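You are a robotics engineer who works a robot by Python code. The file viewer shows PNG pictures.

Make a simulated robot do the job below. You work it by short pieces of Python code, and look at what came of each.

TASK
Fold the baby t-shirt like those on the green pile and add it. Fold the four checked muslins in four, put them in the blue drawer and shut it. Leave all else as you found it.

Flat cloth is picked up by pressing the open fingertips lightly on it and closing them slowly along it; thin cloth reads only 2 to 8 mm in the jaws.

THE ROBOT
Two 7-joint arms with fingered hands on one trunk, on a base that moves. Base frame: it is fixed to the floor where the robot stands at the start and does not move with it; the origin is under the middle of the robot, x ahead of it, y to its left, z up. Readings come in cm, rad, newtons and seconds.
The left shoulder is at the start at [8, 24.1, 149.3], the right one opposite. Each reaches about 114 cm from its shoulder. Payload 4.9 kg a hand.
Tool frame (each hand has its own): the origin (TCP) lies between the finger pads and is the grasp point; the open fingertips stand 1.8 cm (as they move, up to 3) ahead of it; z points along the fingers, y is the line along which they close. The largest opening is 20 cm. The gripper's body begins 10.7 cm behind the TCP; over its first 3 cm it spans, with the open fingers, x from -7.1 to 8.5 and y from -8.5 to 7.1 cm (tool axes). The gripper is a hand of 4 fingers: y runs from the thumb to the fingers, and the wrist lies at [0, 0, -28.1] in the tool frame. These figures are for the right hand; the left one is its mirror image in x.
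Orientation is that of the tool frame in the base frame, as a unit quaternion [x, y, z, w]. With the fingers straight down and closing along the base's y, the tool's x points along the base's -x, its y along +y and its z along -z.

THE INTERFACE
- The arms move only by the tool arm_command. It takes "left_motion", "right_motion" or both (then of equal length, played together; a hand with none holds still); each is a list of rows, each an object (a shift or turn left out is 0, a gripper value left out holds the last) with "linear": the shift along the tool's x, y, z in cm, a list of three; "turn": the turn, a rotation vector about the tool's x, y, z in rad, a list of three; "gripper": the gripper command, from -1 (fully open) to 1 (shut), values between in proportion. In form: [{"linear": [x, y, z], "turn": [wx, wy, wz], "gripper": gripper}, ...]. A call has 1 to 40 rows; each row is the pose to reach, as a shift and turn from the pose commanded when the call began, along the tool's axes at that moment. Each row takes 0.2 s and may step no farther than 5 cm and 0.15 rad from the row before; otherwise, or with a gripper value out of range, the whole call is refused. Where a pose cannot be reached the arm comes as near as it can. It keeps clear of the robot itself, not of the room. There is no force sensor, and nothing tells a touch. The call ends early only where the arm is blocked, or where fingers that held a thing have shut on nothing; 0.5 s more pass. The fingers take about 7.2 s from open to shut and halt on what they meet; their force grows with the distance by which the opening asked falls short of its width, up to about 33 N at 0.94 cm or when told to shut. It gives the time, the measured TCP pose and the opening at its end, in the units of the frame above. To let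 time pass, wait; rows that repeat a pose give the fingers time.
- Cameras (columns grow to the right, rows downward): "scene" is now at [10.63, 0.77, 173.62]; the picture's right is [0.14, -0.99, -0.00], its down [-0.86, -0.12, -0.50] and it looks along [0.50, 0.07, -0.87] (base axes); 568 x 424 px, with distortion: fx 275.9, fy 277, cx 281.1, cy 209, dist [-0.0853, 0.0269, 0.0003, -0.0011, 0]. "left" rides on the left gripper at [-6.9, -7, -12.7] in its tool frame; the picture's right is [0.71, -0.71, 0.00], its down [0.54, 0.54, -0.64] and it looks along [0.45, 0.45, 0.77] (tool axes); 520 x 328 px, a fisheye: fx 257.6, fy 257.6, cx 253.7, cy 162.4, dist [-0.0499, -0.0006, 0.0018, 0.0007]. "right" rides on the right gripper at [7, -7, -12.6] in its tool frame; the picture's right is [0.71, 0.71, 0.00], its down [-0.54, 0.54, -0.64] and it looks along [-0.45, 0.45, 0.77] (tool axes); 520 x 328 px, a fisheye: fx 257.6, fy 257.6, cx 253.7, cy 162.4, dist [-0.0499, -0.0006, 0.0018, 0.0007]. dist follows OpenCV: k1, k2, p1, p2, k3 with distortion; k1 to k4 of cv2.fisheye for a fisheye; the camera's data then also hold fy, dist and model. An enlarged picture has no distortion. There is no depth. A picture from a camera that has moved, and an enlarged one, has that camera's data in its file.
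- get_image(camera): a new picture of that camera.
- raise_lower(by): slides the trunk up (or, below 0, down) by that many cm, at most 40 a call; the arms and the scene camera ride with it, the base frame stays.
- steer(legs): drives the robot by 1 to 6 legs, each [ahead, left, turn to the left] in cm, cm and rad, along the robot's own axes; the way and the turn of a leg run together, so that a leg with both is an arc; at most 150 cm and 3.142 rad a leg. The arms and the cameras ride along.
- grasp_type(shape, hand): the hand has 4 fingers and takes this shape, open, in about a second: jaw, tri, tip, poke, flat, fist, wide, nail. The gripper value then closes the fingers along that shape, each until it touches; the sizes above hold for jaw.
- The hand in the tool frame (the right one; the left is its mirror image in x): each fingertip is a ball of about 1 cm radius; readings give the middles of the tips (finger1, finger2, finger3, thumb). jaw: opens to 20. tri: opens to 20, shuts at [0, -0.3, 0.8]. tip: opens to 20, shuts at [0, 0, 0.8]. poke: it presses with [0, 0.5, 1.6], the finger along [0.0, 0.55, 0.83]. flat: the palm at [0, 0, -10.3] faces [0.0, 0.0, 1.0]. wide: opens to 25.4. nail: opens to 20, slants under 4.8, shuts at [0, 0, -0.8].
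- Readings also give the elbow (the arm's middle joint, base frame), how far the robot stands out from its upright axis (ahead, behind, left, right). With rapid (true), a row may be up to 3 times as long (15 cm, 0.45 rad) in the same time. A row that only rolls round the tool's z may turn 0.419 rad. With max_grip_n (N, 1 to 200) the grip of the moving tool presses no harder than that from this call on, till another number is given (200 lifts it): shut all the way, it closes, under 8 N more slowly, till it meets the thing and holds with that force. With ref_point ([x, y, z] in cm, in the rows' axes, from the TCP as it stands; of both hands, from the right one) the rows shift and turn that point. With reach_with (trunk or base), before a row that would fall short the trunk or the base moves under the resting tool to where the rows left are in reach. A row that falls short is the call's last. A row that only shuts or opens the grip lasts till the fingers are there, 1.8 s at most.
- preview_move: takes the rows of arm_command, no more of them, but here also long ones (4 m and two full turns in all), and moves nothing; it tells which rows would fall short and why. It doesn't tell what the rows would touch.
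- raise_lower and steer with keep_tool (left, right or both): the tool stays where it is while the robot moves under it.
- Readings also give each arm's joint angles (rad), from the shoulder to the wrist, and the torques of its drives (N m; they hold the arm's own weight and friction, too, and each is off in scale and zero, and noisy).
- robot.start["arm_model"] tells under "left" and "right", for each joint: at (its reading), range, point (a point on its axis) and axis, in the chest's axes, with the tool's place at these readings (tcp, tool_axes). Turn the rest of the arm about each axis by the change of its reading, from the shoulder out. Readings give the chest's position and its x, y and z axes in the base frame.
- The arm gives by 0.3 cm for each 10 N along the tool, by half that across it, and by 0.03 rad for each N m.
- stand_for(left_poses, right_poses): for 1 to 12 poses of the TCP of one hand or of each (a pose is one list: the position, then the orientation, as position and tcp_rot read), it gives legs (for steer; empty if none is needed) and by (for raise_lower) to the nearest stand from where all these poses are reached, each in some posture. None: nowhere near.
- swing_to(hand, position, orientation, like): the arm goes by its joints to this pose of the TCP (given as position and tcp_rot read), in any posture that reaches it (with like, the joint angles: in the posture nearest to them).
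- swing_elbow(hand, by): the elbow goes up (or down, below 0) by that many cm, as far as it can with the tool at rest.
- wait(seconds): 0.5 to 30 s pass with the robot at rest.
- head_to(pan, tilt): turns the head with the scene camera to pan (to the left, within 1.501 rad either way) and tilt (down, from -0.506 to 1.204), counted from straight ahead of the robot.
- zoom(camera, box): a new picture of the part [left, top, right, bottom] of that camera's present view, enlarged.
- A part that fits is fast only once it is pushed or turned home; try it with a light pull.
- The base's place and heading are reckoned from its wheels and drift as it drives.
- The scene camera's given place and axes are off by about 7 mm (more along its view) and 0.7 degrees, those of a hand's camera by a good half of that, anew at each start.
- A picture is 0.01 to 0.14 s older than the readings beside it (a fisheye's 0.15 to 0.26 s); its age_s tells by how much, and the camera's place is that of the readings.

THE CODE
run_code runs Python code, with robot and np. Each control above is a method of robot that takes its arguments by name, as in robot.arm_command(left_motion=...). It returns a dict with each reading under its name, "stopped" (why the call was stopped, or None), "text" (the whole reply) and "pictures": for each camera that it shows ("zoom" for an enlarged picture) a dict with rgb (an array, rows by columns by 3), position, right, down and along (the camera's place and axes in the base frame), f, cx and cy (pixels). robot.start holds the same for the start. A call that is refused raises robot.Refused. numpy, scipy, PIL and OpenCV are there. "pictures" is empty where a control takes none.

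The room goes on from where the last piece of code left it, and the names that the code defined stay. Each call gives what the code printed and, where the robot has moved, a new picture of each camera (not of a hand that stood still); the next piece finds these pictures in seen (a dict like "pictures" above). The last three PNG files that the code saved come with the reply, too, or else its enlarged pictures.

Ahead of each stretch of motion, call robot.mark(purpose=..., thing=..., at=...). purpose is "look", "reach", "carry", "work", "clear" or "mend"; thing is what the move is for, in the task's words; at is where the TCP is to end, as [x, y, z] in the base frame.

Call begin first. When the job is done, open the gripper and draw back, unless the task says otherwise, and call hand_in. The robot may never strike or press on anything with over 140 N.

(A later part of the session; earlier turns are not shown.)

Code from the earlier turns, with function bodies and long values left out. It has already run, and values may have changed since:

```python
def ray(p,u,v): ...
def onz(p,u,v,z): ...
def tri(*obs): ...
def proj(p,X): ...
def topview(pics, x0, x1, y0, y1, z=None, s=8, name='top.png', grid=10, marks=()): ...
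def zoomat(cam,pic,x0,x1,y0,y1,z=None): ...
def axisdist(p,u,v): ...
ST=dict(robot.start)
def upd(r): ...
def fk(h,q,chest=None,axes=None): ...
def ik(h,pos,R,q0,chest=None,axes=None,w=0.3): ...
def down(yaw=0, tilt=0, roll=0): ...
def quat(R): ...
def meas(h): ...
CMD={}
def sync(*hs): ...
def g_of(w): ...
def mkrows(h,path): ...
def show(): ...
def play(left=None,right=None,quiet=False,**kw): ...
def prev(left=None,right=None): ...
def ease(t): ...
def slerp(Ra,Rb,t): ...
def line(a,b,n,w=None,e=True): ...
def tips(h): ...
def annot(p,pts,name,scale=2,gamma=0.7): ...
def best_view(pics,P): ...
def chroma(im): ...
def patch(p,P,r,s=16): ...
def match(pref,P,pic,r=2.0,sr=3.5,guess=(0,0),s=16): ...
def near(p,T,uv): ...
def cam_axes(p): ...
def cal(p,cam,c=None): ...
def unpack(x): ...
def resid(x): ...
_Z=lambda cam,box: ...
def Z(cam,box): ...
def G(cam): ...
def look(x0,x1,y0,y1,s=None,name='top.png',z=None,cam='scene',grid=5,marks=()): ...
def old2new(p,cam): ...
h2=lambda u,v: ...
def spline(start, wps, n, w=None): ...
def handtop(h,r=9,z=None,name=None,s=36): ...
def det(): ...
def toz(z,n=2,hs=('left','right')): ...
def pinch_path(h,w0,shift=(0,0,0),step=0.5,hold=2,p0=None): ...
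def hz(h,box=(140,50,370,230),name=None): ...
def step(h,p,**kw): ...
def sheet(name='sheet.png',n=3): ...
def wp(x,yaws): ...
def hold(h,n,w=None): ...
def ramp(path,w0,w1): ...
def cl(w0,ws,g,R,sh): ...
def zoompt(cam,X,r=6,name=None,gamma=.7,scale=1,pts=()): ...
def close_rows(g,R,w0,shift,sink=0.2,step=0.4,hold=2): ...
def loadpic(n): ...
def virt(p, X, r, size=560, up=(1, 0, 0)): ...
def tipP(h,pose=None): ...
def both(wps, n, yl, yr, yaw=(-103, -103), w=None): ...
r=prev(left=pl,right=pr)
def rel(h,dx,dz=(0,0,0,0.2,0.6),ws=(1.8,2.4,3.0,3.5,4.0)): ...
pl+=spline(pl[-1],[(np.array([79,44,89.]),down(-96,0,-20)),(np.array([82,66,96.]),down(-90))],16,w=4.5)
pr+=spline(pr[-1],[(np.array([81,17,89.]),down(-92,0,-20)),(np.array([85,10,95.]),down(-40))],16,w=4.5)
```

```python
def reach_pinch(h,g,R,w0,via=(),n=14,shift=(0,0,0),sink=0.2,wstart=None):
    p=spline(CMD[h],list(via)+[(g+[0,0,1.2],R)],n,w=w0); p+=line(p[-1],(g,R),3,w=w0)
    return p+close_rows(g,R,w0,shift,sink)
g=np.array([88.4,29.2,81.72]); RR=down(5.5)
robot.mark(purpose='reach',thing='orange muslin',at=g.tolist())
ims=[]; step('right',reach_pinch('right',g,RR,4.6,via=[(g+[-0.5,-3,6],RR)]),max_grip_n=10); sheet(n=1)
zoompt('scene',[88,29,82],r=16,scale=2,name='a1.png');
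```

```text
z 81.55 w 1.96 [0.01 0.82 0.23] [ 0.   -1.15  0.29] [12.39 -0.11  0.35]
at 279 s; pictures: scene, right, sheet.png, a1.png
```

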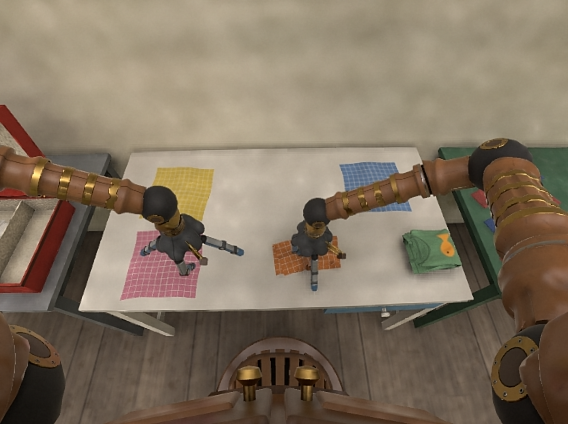

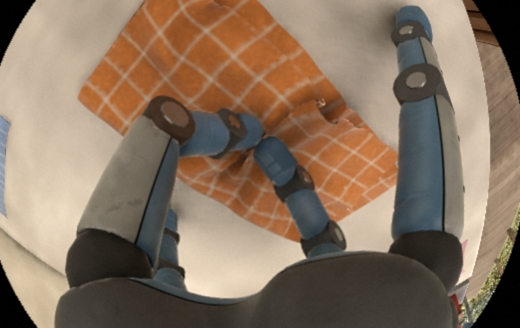

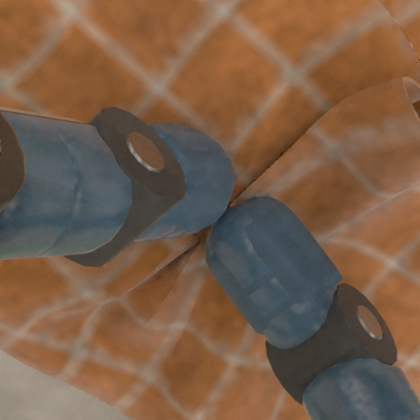

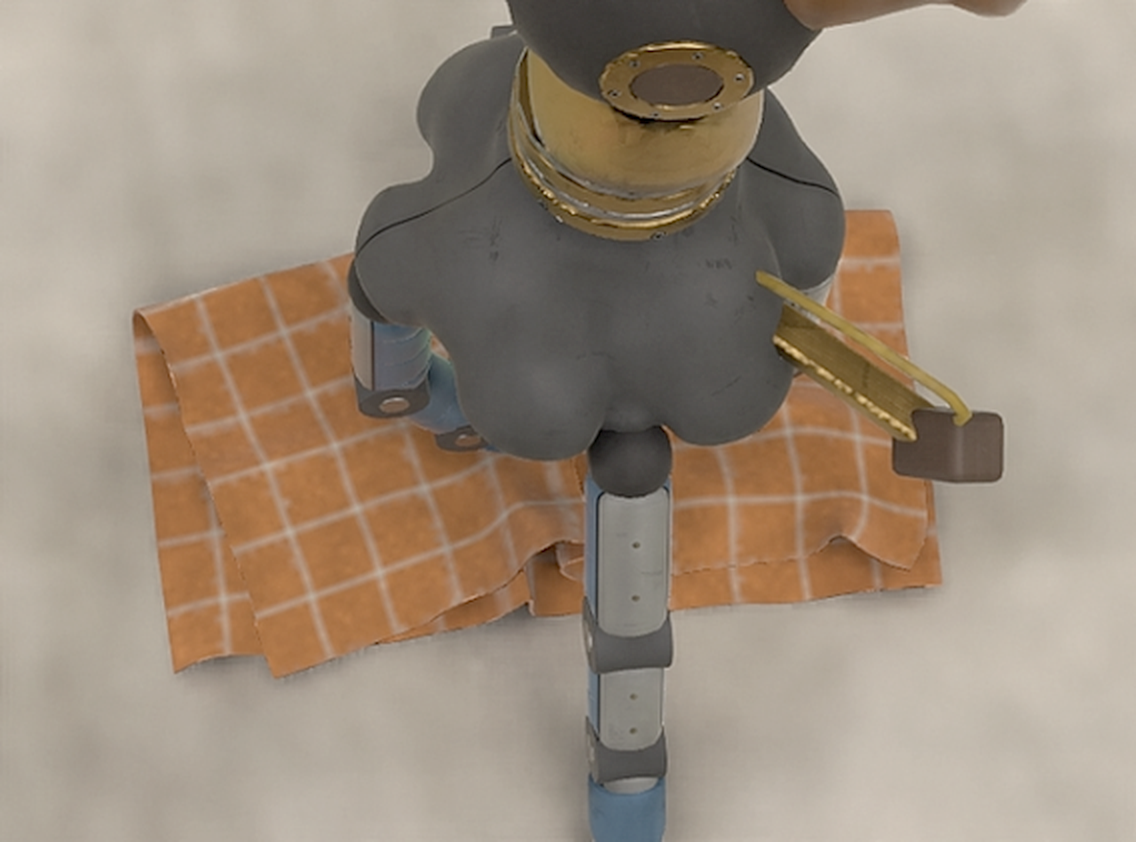

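```python
robot.mark(purpose='mend',thing='orange muslin',at=g.tolist())
ims=[]
g=np.array([88.4,29.0,81.75])
p=[(g+[0,0,.6],RR,1.8),(g+[0,0,1.3],RR,2.4),(g+[0,0,1.5],RR,3.0),(g+[0,0,1.5],RR,3.6),(g+[0,0,1.0],RR,3.6),(g+[0,0,.4],RR,3.6),(g,RR,3.6)]
step('right',p,max_grip_n=5)
step('right',[(g+[0,0,-.1],RR,3.2),(g+[0,0,-.2],RR,2.8)])
step('right',[(g+[0,0,-.25],RR,2.4),(g+[0,0,-.25],RR,2.0)])
sheet()
```

```text
z 81.95 w 3.66 [-0.07  2.68  0.9 ] [-0.07 -2.76  0.8 ] [14.56  0.   -1.28]
z 81.67 w 3.59 [0.02 1.94 0.5 ] [-0.05 -2.19  0.5 ] [13.33 -0.01 -0.43]
z 81.69 w 3.4 [0.02 1.94 0.5 ] [ 0.01 -2.14  0.52] [12.09 -0.03  0.37]
at 282 s; pictures: scene, right, sheet.png
```

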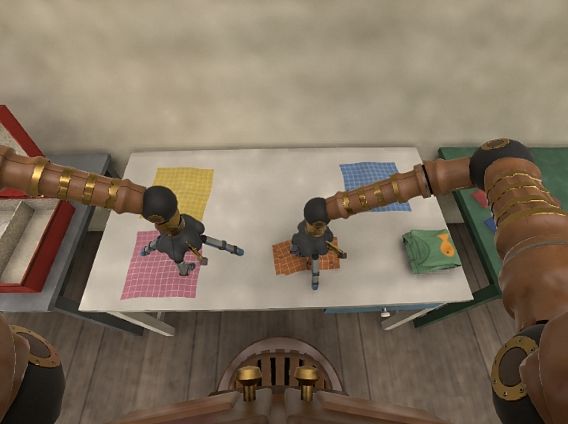

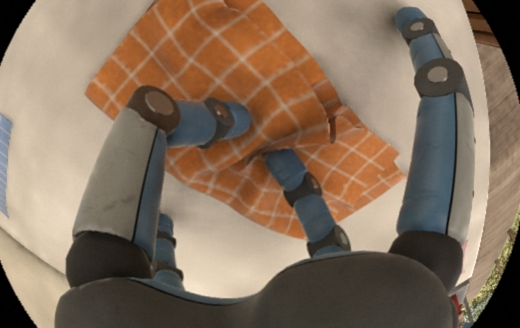

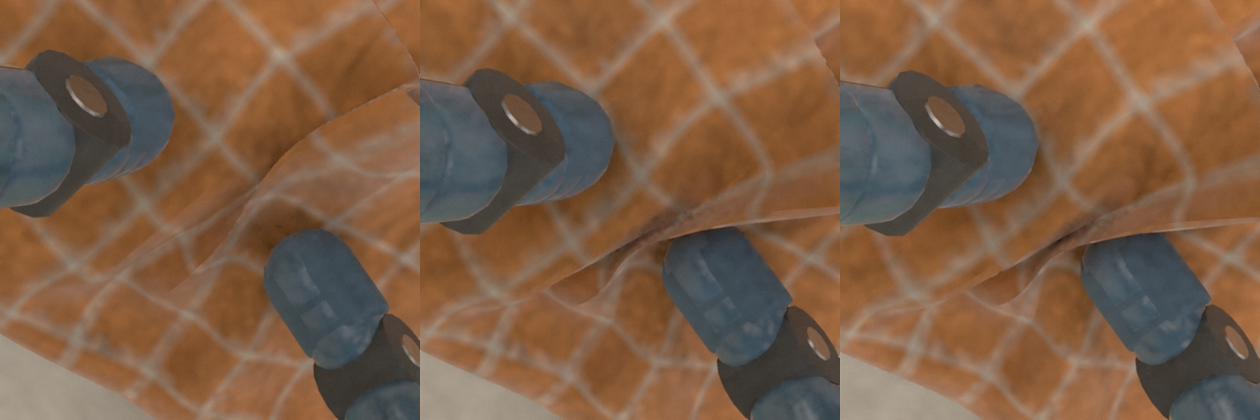

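```python
ims=[]
step('right',[(g+[0,0,-.25],RR,1.6),(g+[0,0,-.3],RR,1.3)],max_grip_n=7.5)
step('right',[(g+[0,0,-.35],RR,0),(g+[0,0,-.35],RR,0)],max_grip_n=10)
sheet(n=2); zoompt('scene',[88,29,82],r=16,scale=2,name='a1.png');
```

```text
z 81.56 w 2.92 [-0.03  1.4   0.27] [ 0.03 -1.66  0.43] [11.58 -0.02  0.58]
z 81.48 w 2.33 [0.07 0.86 0.13] [ 0.01 -1.21  0.29] [11.58 -0.02  0.58]
at 284 s; pictures: scene, right, sheet.png, a1.png
```

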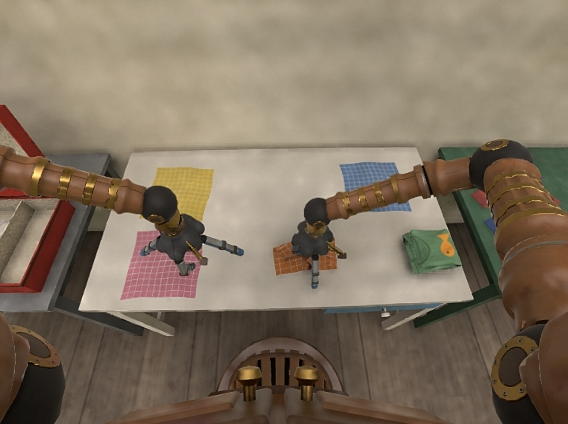

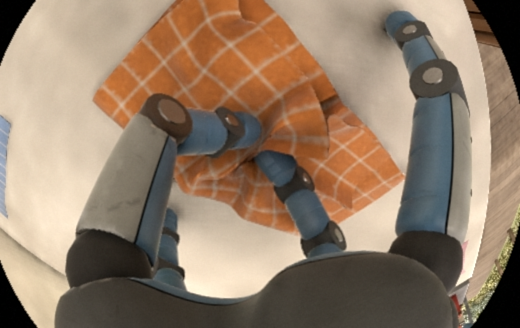

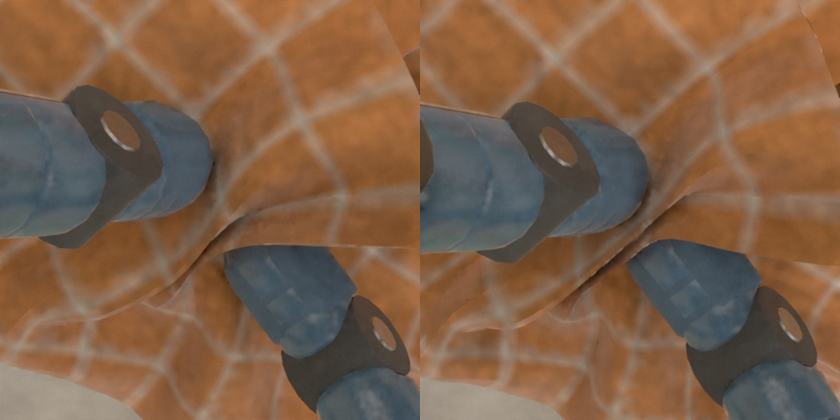

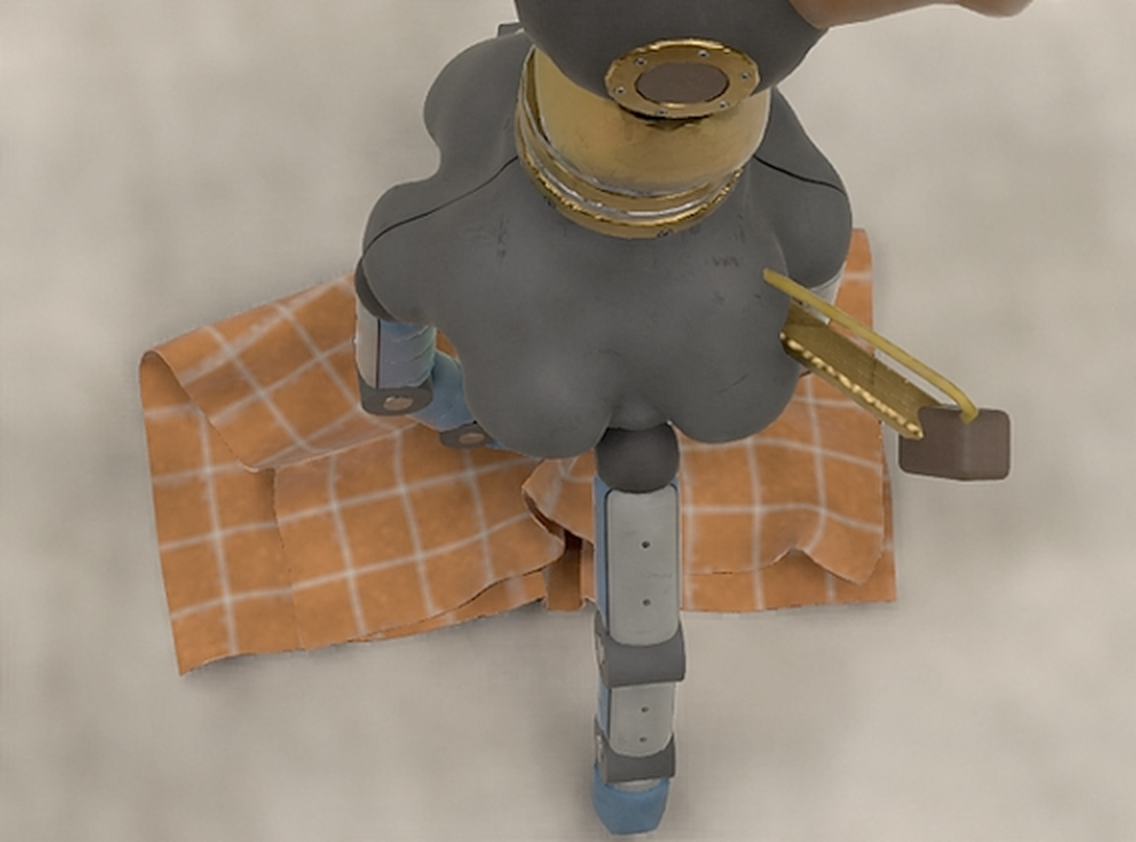

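```python
robot.mark(purpose='mend',thing='orange muslin',at=[88.4,29.4,81.88])
p=[(g+[0,0,0.0],RR,2.4),(g+[0,0,0.1],RR,2.9)]+[(g+[0,0.4*i/16,0.13],RR,2.9+(9.6-2.9)*i/16) for i in range(1,17)]
play(right=p,quiet=True); det()
hz('right',box=(100,0,430,260)); zoompt('scene',[88,29,82],r=16,scale=2,name='a1.png');
```

```text
left cmd z 96.00 meas z 95.99 w 4.59 tips [-0.03  3.21  0.81] [ 0.06 -3.17  0.83] tq [-0.16 26.53  9.24  4.52 -0.08 -0.13  0.07]
  right cmd z 81.88 meas z 81.83 w 8.07 tips [-0.02  4.39  0.64] [ 0.02 -4.78  0.66] tq [-1.13 23.27 12.36  3.6   0.1   0.26  0.18]
at 290 s; pictures: scene, right, right.png, a1.png
```

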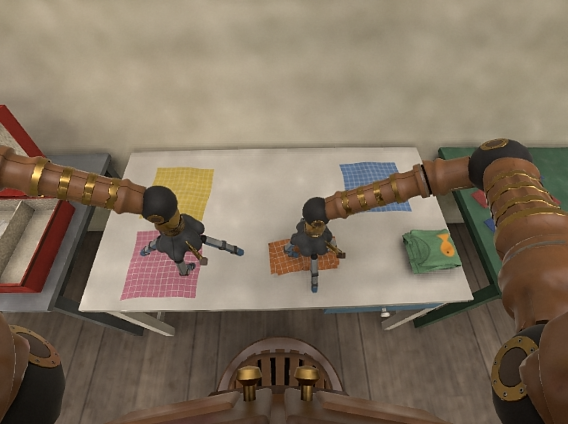

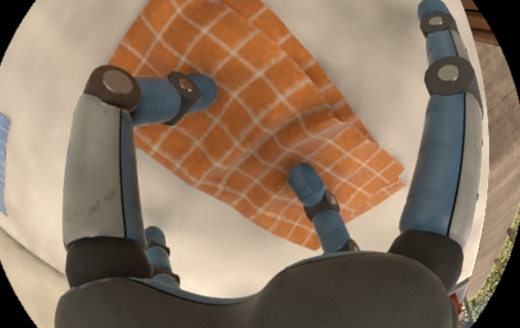

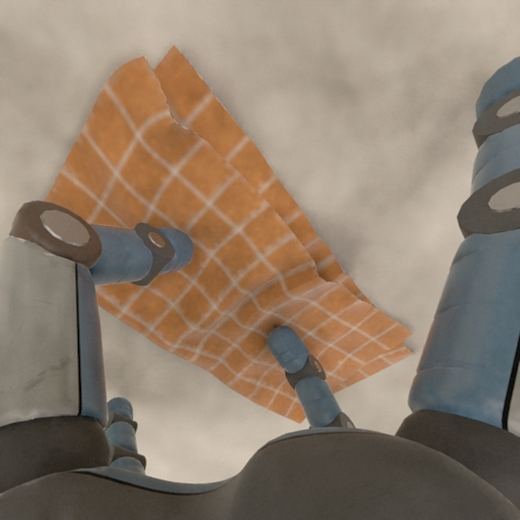

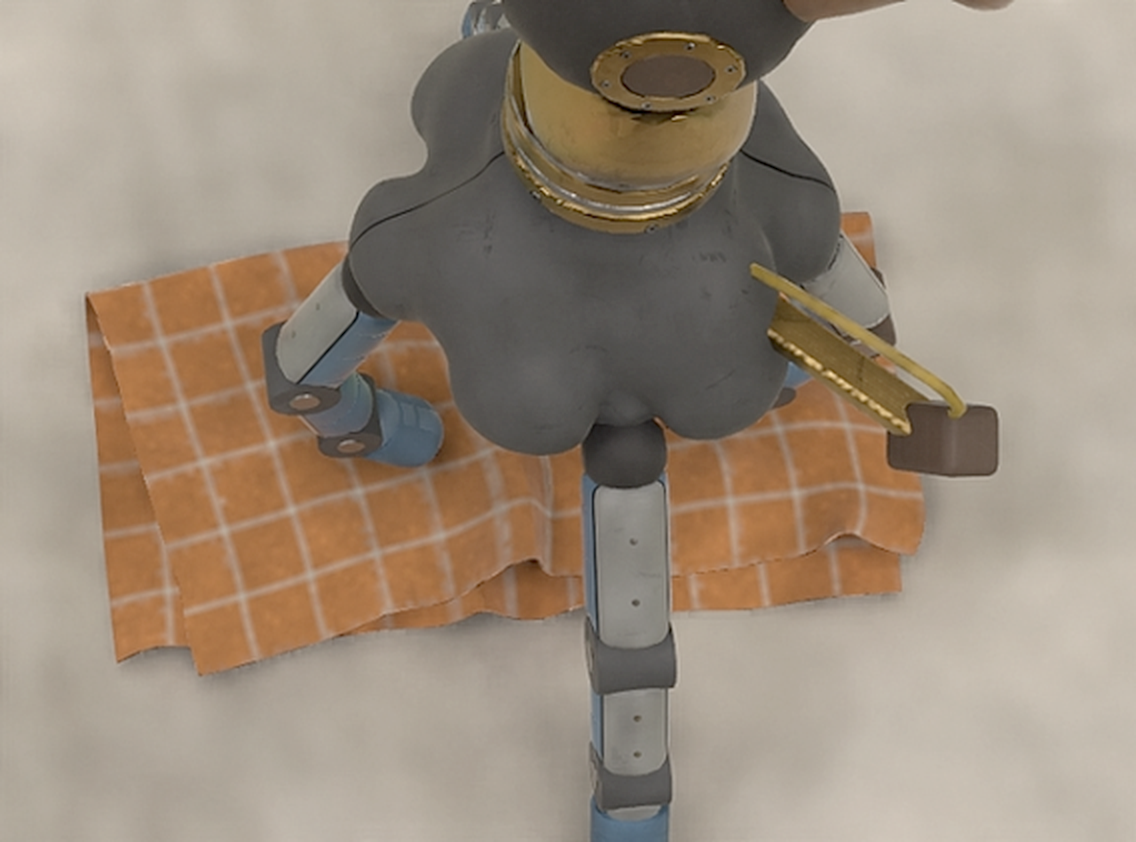

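```python
c=CMD['right'][0].copy(); c[2]=81.8
p=[(c+[0,0.6*i/7,0],RR,9.6+2.6*i/7) for i in range(1,8)]+[(c+[0,0.6,0],RR,12.2)]
play(right=p,quiet=True); det()
hz('right',box=(100,0,430,260)); zoompt('scene',[88,29,82],r=16,scale=2,name='a1.png');
```

```text
left cmd z 96.00 meas z 95.97 w 4.59 tips [-0.03  3.21  0.81] [ 0.06 -3.17  0.83] tq [-0.06 27.6   9.26  4.74 -0.05 -0.1   0.07]
  right cmd z 81.80 meas z 81.85 w 10.29 tips [-0.12  5.77  0.72] [-0.05 -5.96  0.72] tq [-0.85 22.54 10.78  3.45  0.04  0.03  0.22]
at 293 s; pictures: scene, right, right.png, a1.png
```

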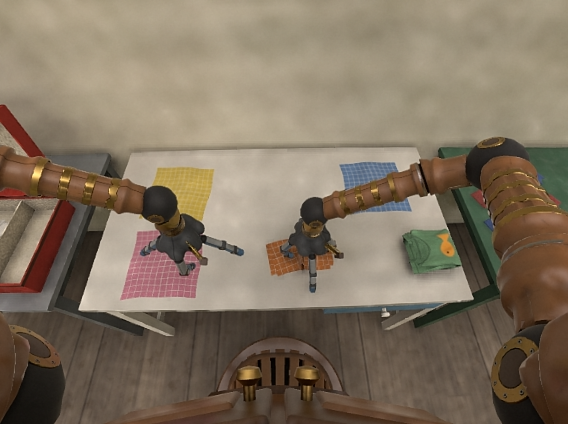

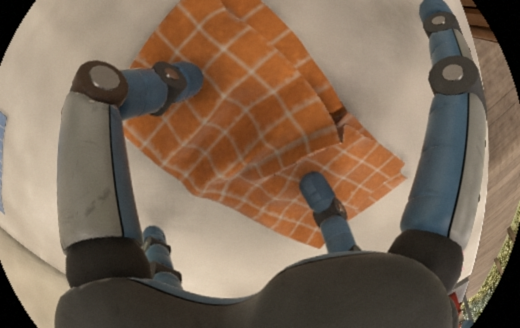

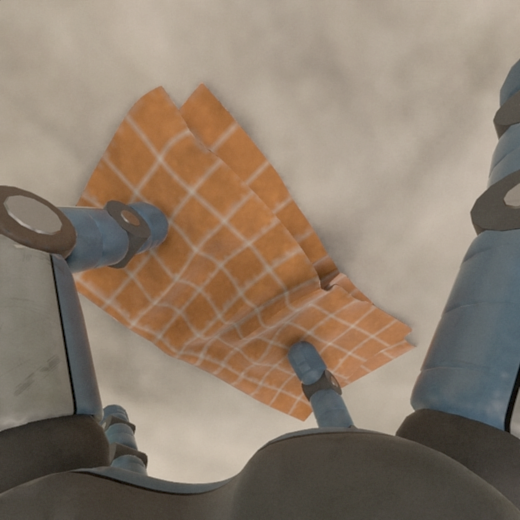

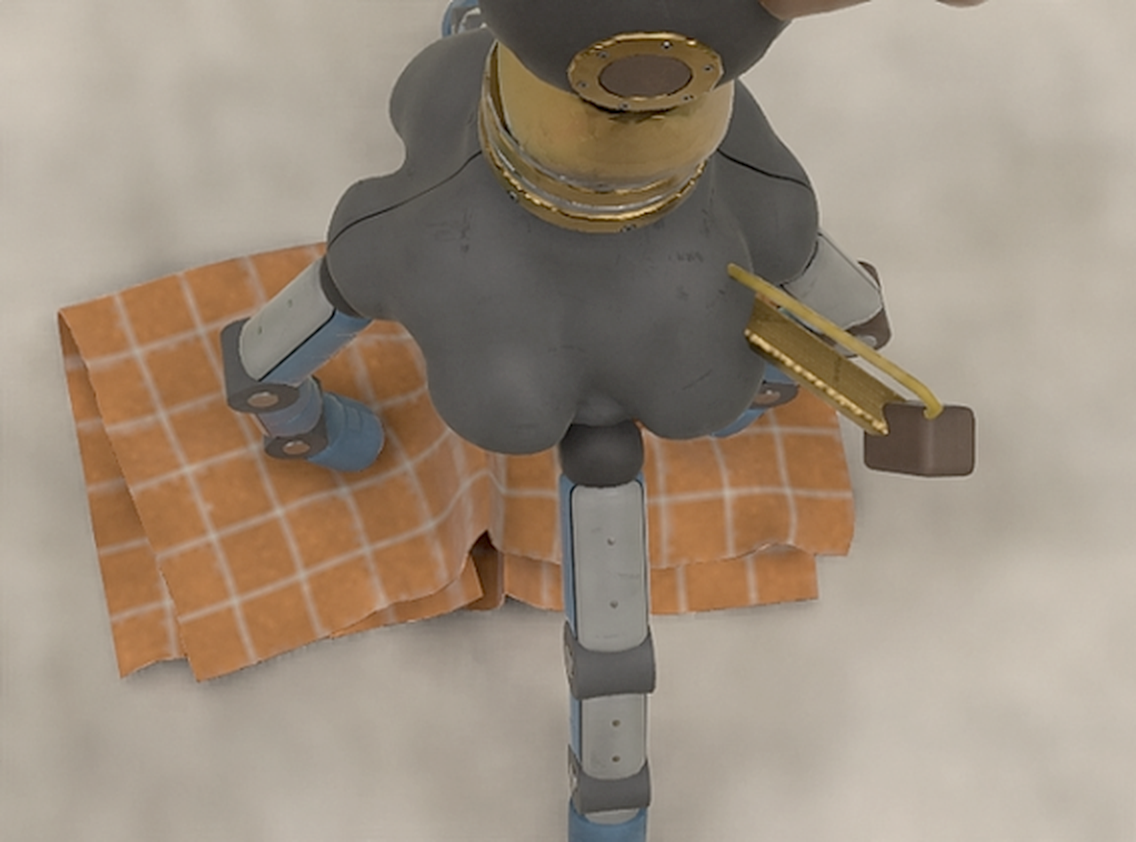

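```python
print(ST['right_fingertips'])
c=CMD['right'][0].copy()
p=spline(CMD['right'],[(c+[0,0,2.5],RR),(c+[0,1,7],RR)],7,w=12.2)
play(right=p,quiet=True); det()
pr_=G('right'); zz=Z('right',[120,0,420,260]); topview([pr_,zz],76,100,14,48,z=80.25,s=32,name='right.png',grid=2); zs_=zoompt('scene',[88,31,81],r=14,scale=2,name='a1.png');
```

```text
[[13.68, 0.05, -0.71], [-0.12, 5.77, 0.72], [-13.66, -0.05, -0.5], [-0.05, -5.96, 0.72]]
  left cmd z 96.00 meas z 95.98 w 4.59 tips [-0.03  3.21  0.81] [ 0.06 -3.17  0.83] tq [-0.17 27.03  9.54  4.5  -0.06 -0.09  0.06]
  right cmd z 88.80 meas z 88.71 w 12.17 tips [0.01 7.14 0.85] [ 0.09 -7.1   0.85] tq [-0.98 23.89 13.18  2.96  0.25  0.19  0.15]
at 295 s; pictures: scene, right, right.png, a1.png
```

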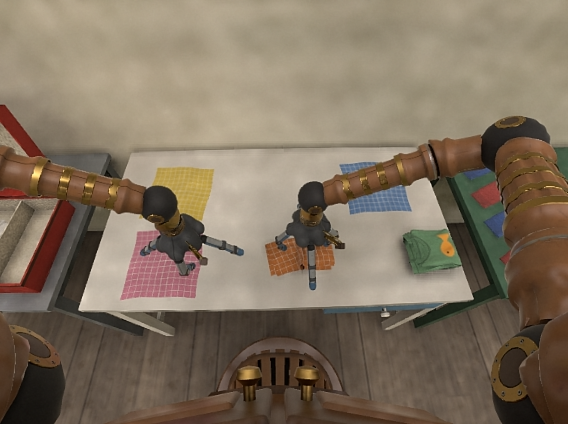

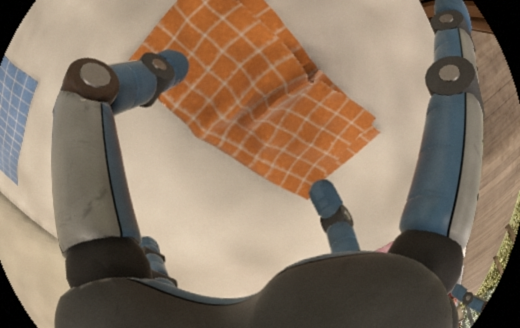

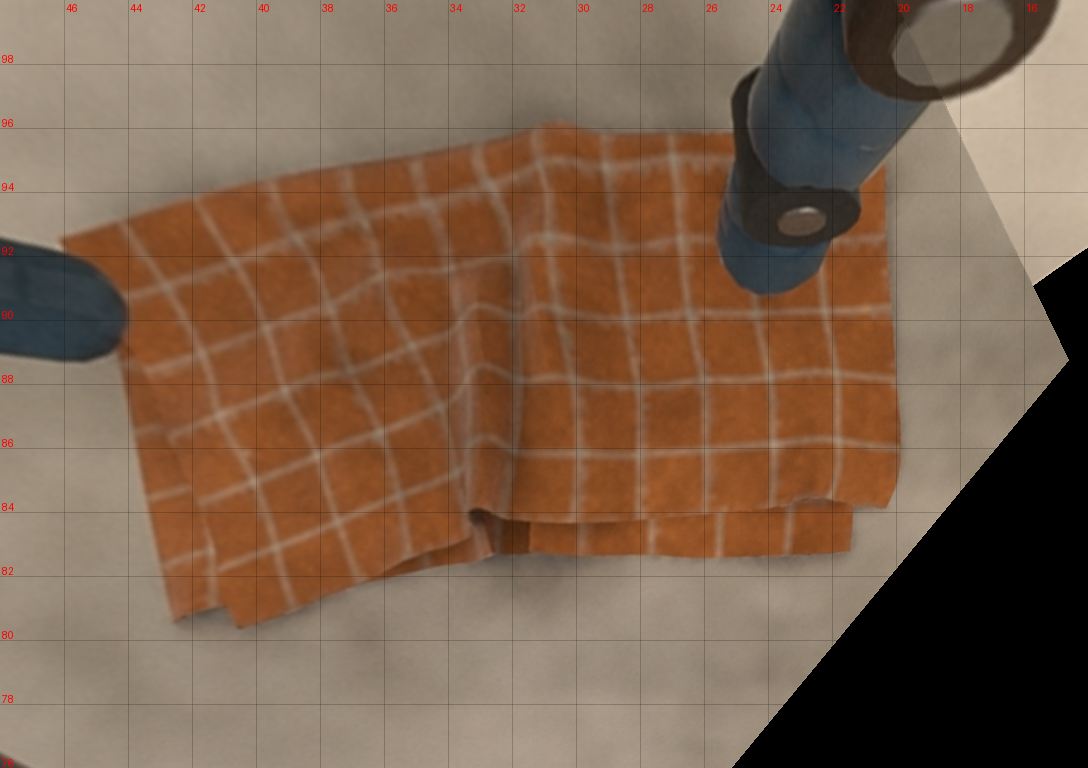

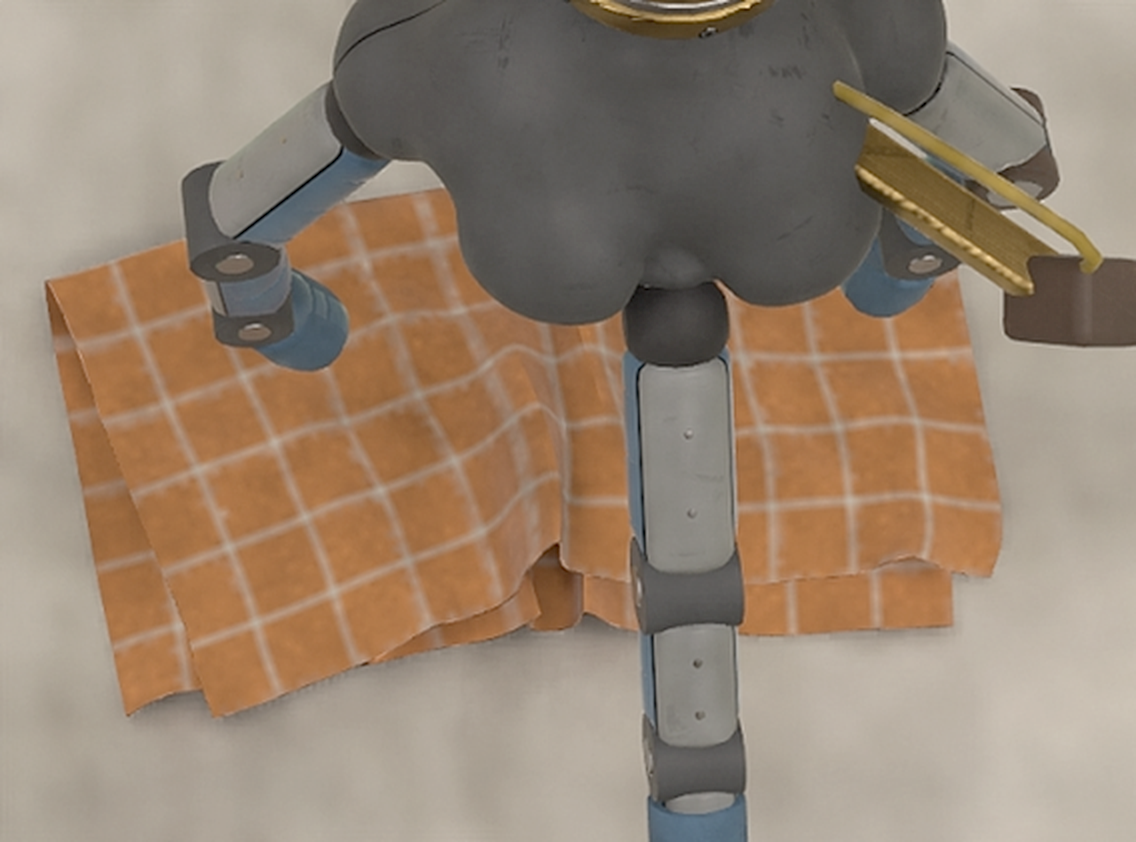

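```python
g=np.array([87.15,41.9,81.68]); RR=down(15,0,-1.5)
robot.mark(purpose='reach',thing='orange muslin',at=g.tolist())
p=ramp(spline(CMD['right'],[(g+[0.3,-1.5,5],RR),(g+[0,0,1.2],RR)],16),12.2,4.2); p+=line(p[-1],(g,RR),3,w=4.2)
ims=[]; step('right',p,max_grip_n=9)
c=close_rows(g,RR,4.2,-1.9*RR[:,1]*[1,1,0],sink=0.25,step=0.35)
step('right',c[:4]); step('right',c[4:]); sheet(); zoompt('scene',[88,33,82],r=16,scale=2,name='a1.png');
```

```text
z 81.91 w 4.37 [0.01 3.1  0.8 ] [ 0.02 -2.95  0.69] [14.53 -0.02 -1.17]
z 81.49 w 3.37 [-0.01  1.57  0.19] [ 0.03 -1.79  0.29] [13.54  0.01 -0.48]
z 81.47 w 2.33 [-0.05  0.99  0.21] [-0.03 -1.16  0.3 ] [11.61  0.01  0.53]
at 303 s; pictures: scene, right, sheet.png, a1.png
```

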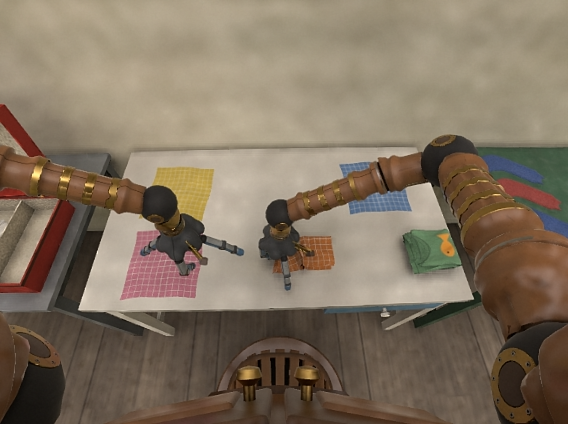

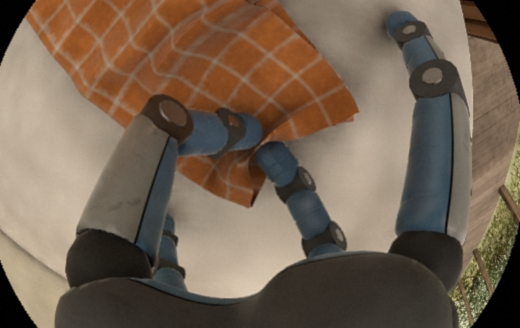

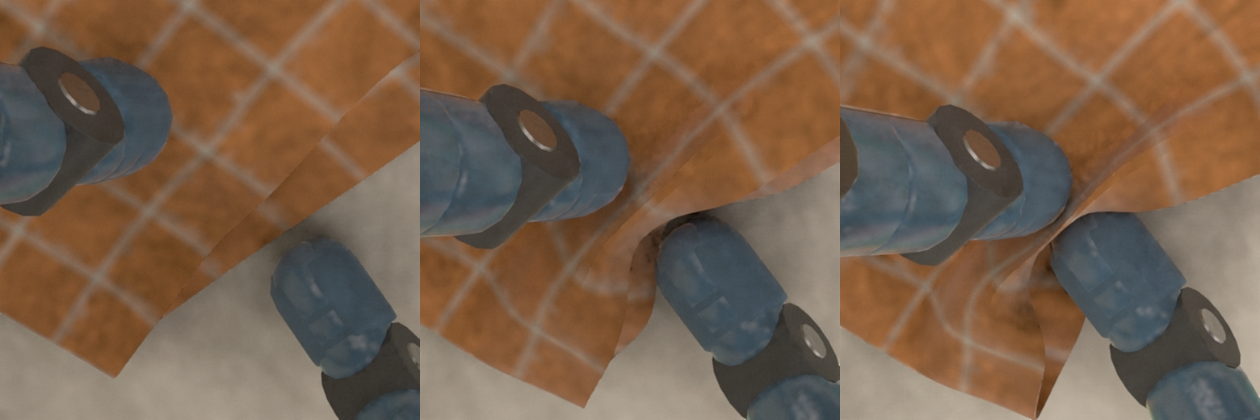

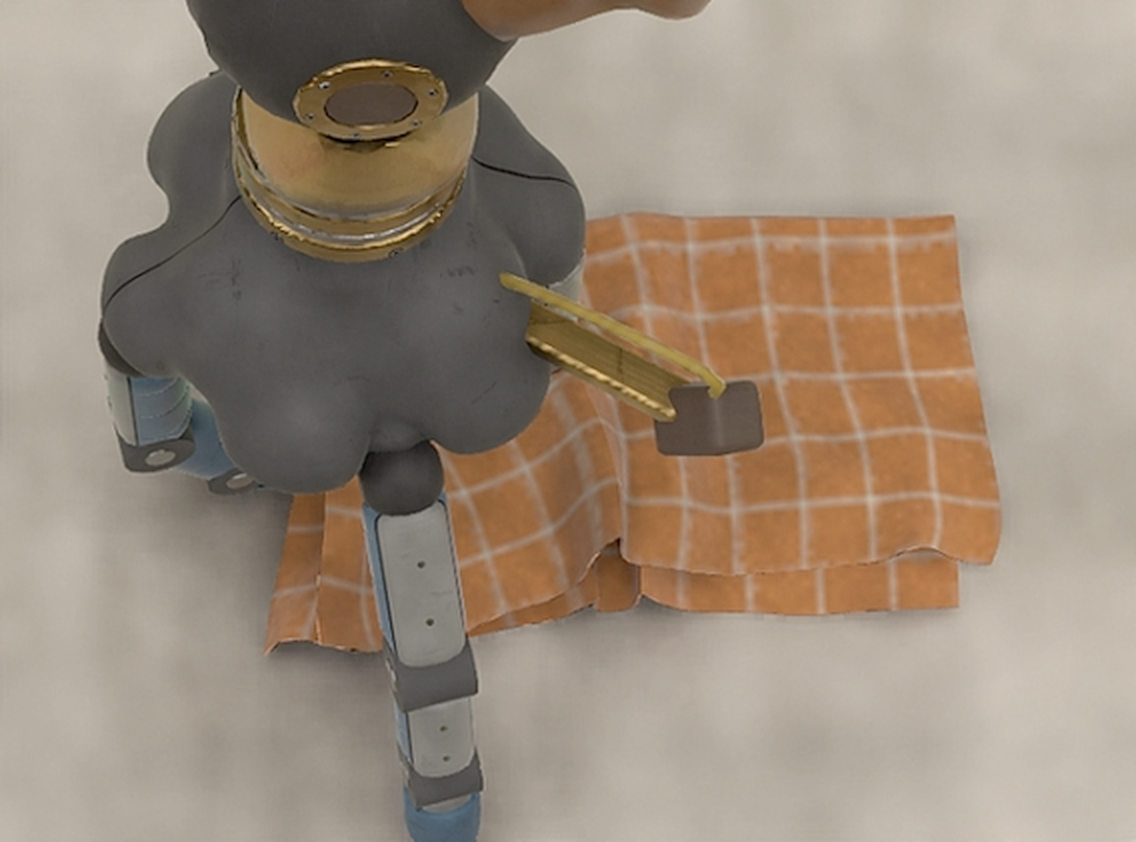

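```python
robot.mark(purpose='work',thing='orange muslin',at=[89.3,24.3,83.5])
p=spline(CMD['right'],[(np.array([87.5,40.3,85.5]),down(13,0,-2)),(np.array([88.2,35.5,90.3]),down(8,0,-8))],10)
play(right=p); zoompt('scene',[88,33,84],r=16,scale=2,name='a1.png'); zoompt('left',[88,36,85],r=12,scale=1); hz('right',box=(120,0,420,260));
```

```text
left pos [81.97 66.   95.98] err [-0.03 -0.   -0.02] w 4.59 q [ 0.95  1.63 -2.33  2.29  1.05 -0.97  1.48] elb [74.4, 98.5, 149.1]
right pos [88.17 35.45 90.26] err [-0.03 -0.05 -0.04] w 1.81 q [ 0.57  1.36 -2.17  1.96  1.13 -0.98 -0.15] elb [84.2, -5.0, 137.8]
at 305 s; pictures: scene, right, a1.png, left.png, right.png
```

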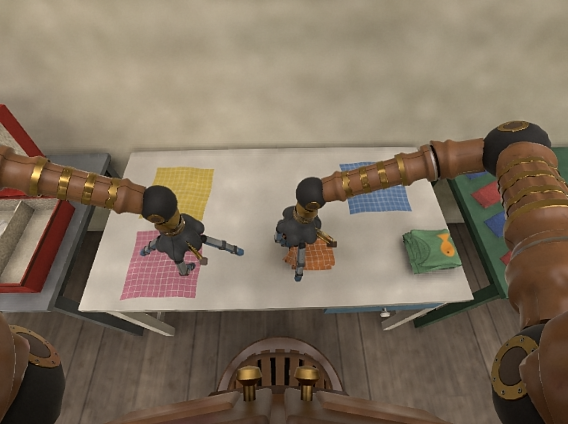

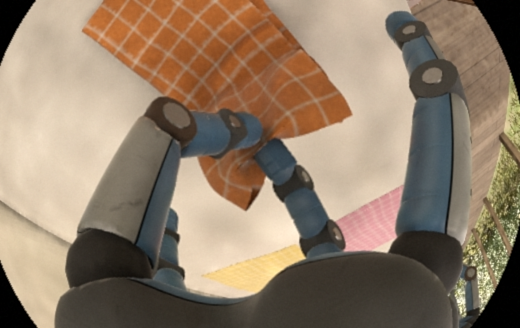

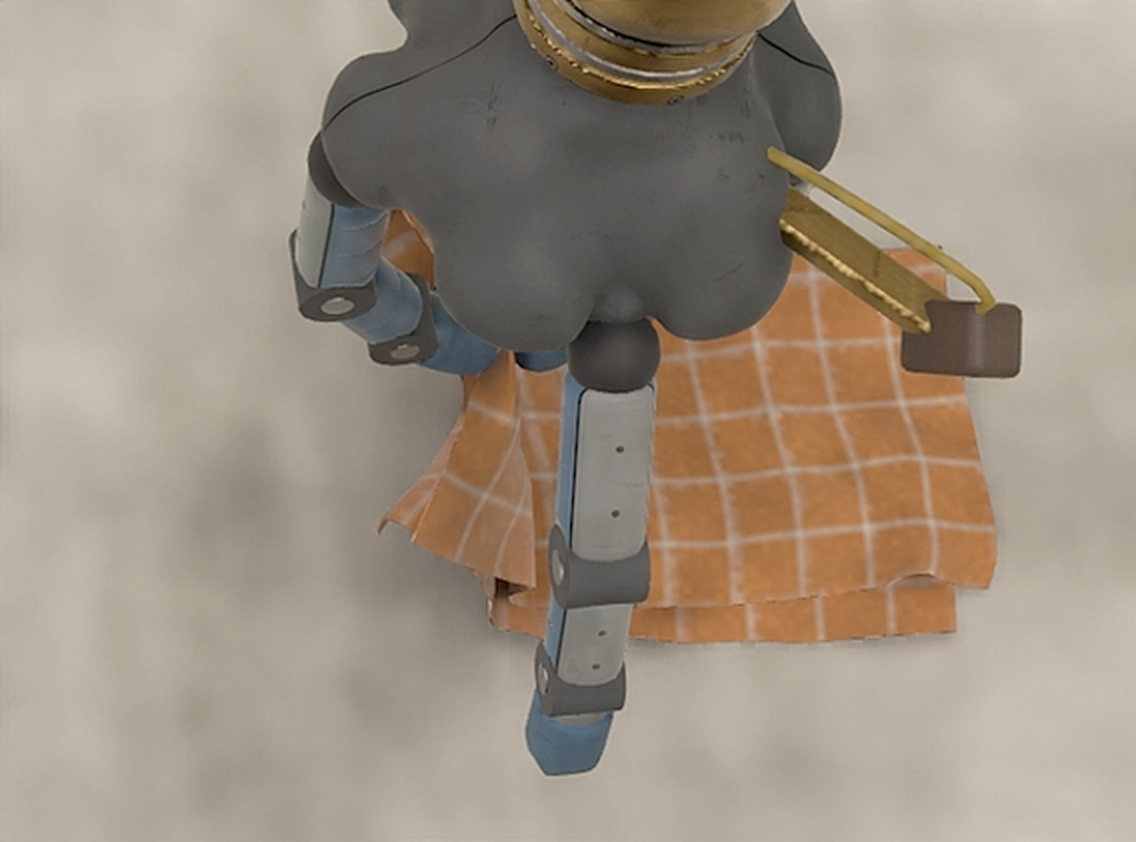

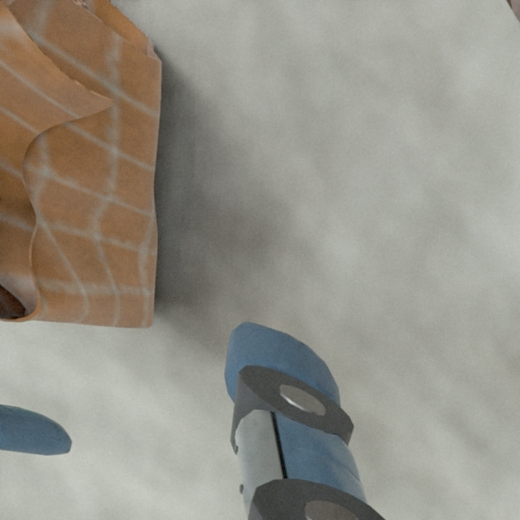

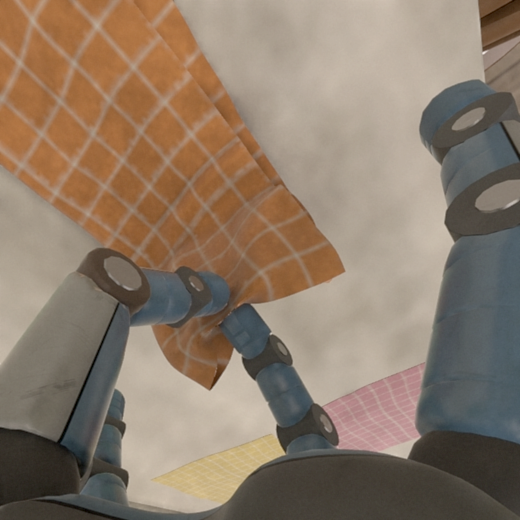

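```python
p=spline(CMD['right'],[(np.array([88.8,29.5,88.6]),down(4,0,-28)),(np.array([89.3,24.6,85.2]),down(2,0,-42))],9)
play(right=p,quiet=True); zoompt('scene',[88,29,82],r=16,scale=2,name='a2.png')
robot.mark(purpose='clear',thing='orange muslin',at=[90,12,93])
p0,R0=CMD['right']
p=[(p0+[0,a,b],R0,w) for a,b,w in zip((0,-.4,-1.0,-1.9,-3.0),(0,0,0,0.1,0.4),(2.4,3.0,3.5,4.0,4.4))]
p+=spline(p[-1],[(np.array([89.5,18,89.]),down(8,0,-28)),(np.array([90,13,93.]),down(50,0,-5))],11,w=4.4)
play(right=p); look(76,102,12,44,z=80.6,grid=2); zs_=zoompt('scene',[88,27,81],r=11,scale=2,name='a1.png')
```

```text
left pos [81.98 65.95 95.99] err [-0.02 -0.05 -0.01] w 4.59 q [ 0.95  1.63 -2.33  2.29  1.05 -0.97  1.48] elb [74.4, 98.5, 149.1]
right pos [89.95 13.03 93.01] err [-0.05  0.03  0.01] w 4.55 q [ 0.88  1.59 -2.29  2.    1.35 -0.89 -1.29] elb [76.6, -17.2, 147.4]
scale 34
at 312 s; pictures: scene, right, a2.png, top.png, a1.png
```

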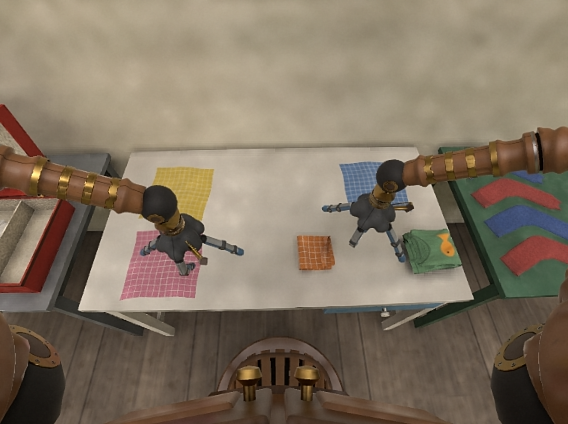

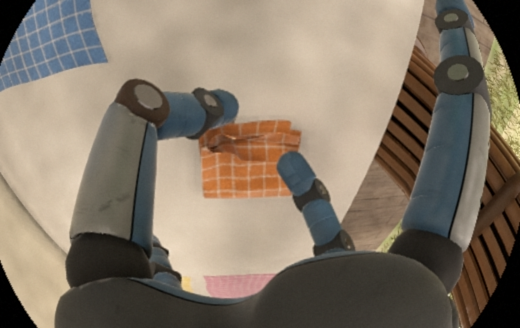

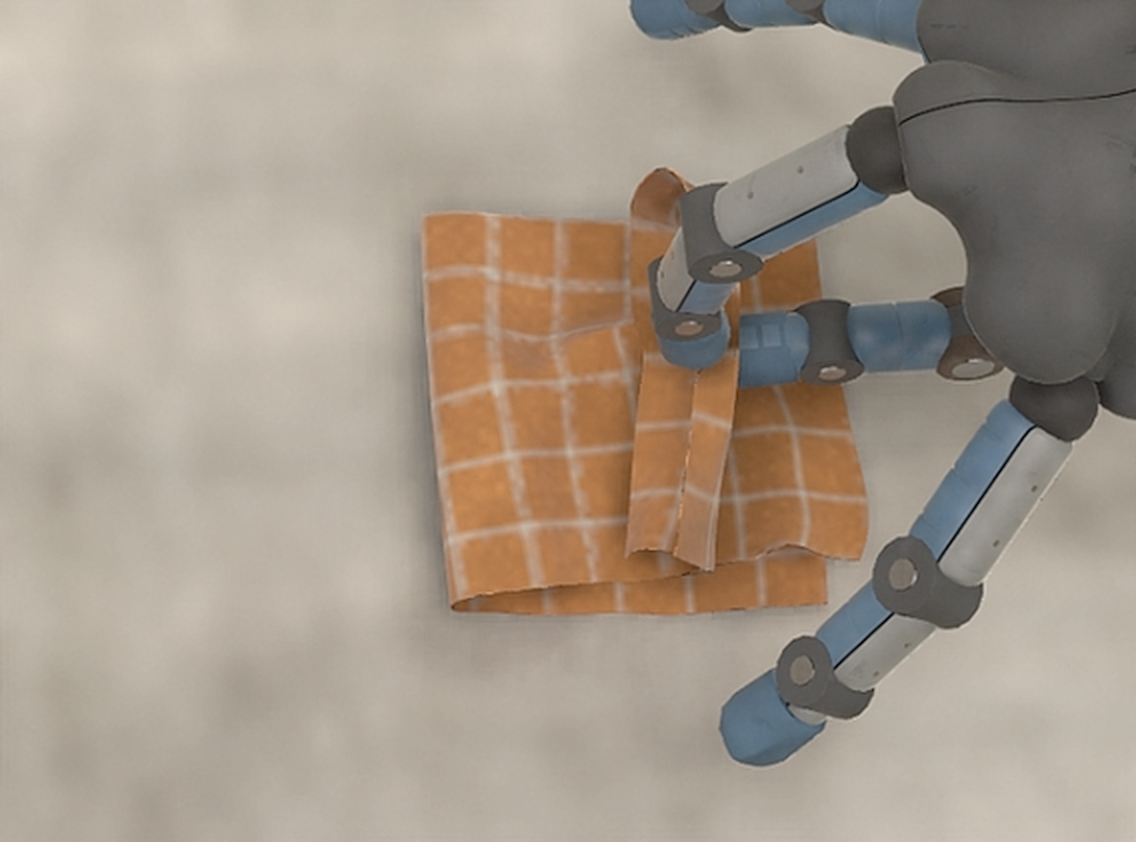

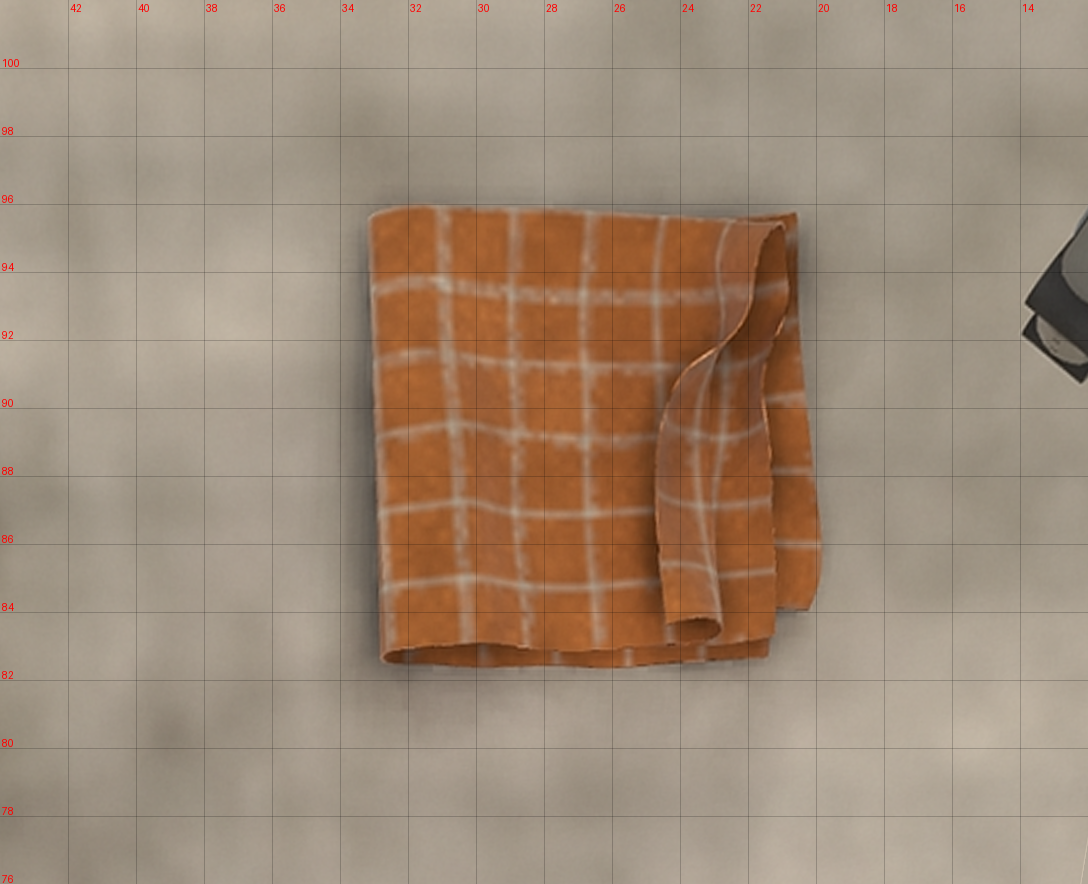

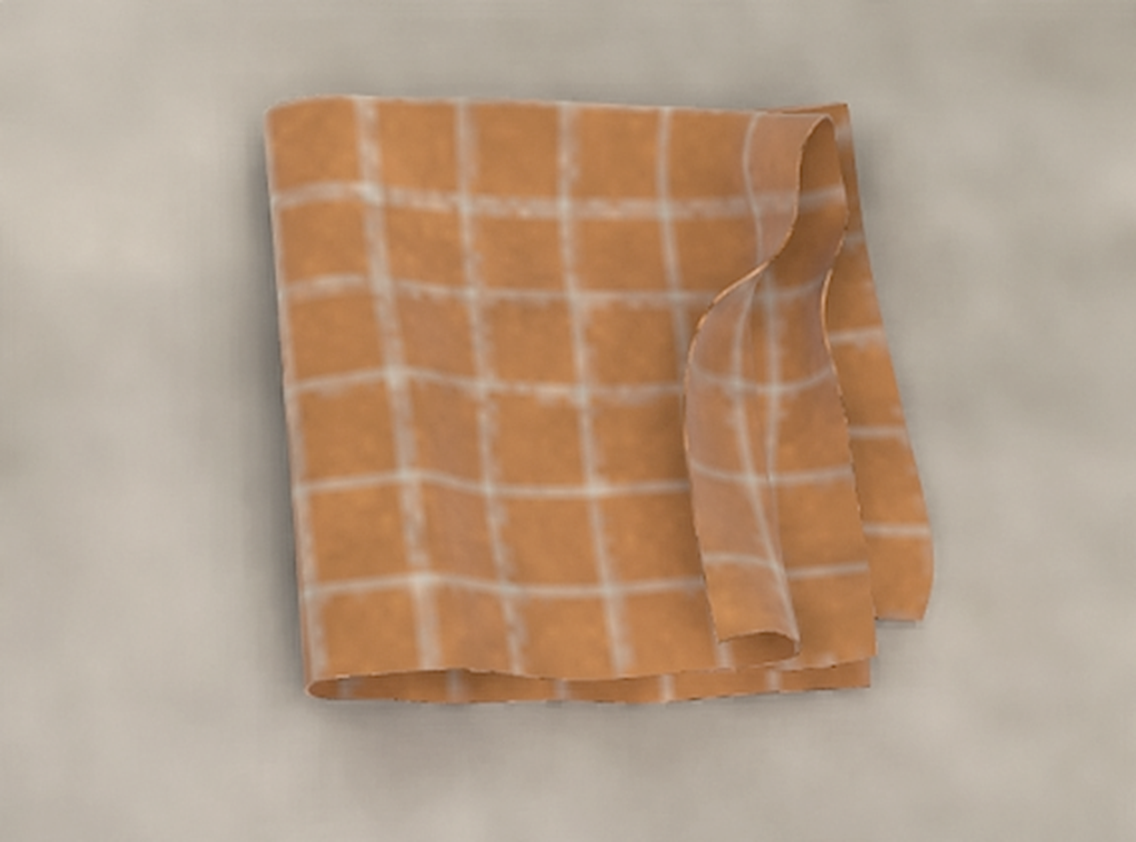

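```python
def axisdist2(p,u,v,c):
    o,d=ray(p,u,v); o2=o[:2]-c; t=-(o2@d[:2])/(d[:2]@d[:2]); q=o+t*d; return q.round(1), round(float(np.hypot(*(q[:2]-c))),1)
zb=Z('right',[330,0,520,300]); annot(zb,[],'a1.png',scale=2)
zb2=Z('left',[330,0,520,300]); annot(zb2,[],'a2.png',scale=2)
print(ST['stands out'],ST['robot x, y, heading'],ST['chest position'])
```

```text
[63.0, 30.0, 68.0, 66.0] [37.89, 39.65, 0.001] [38.56, 39.66, 149.2]
at 312 s; pictures: a1.png, a2.png
```

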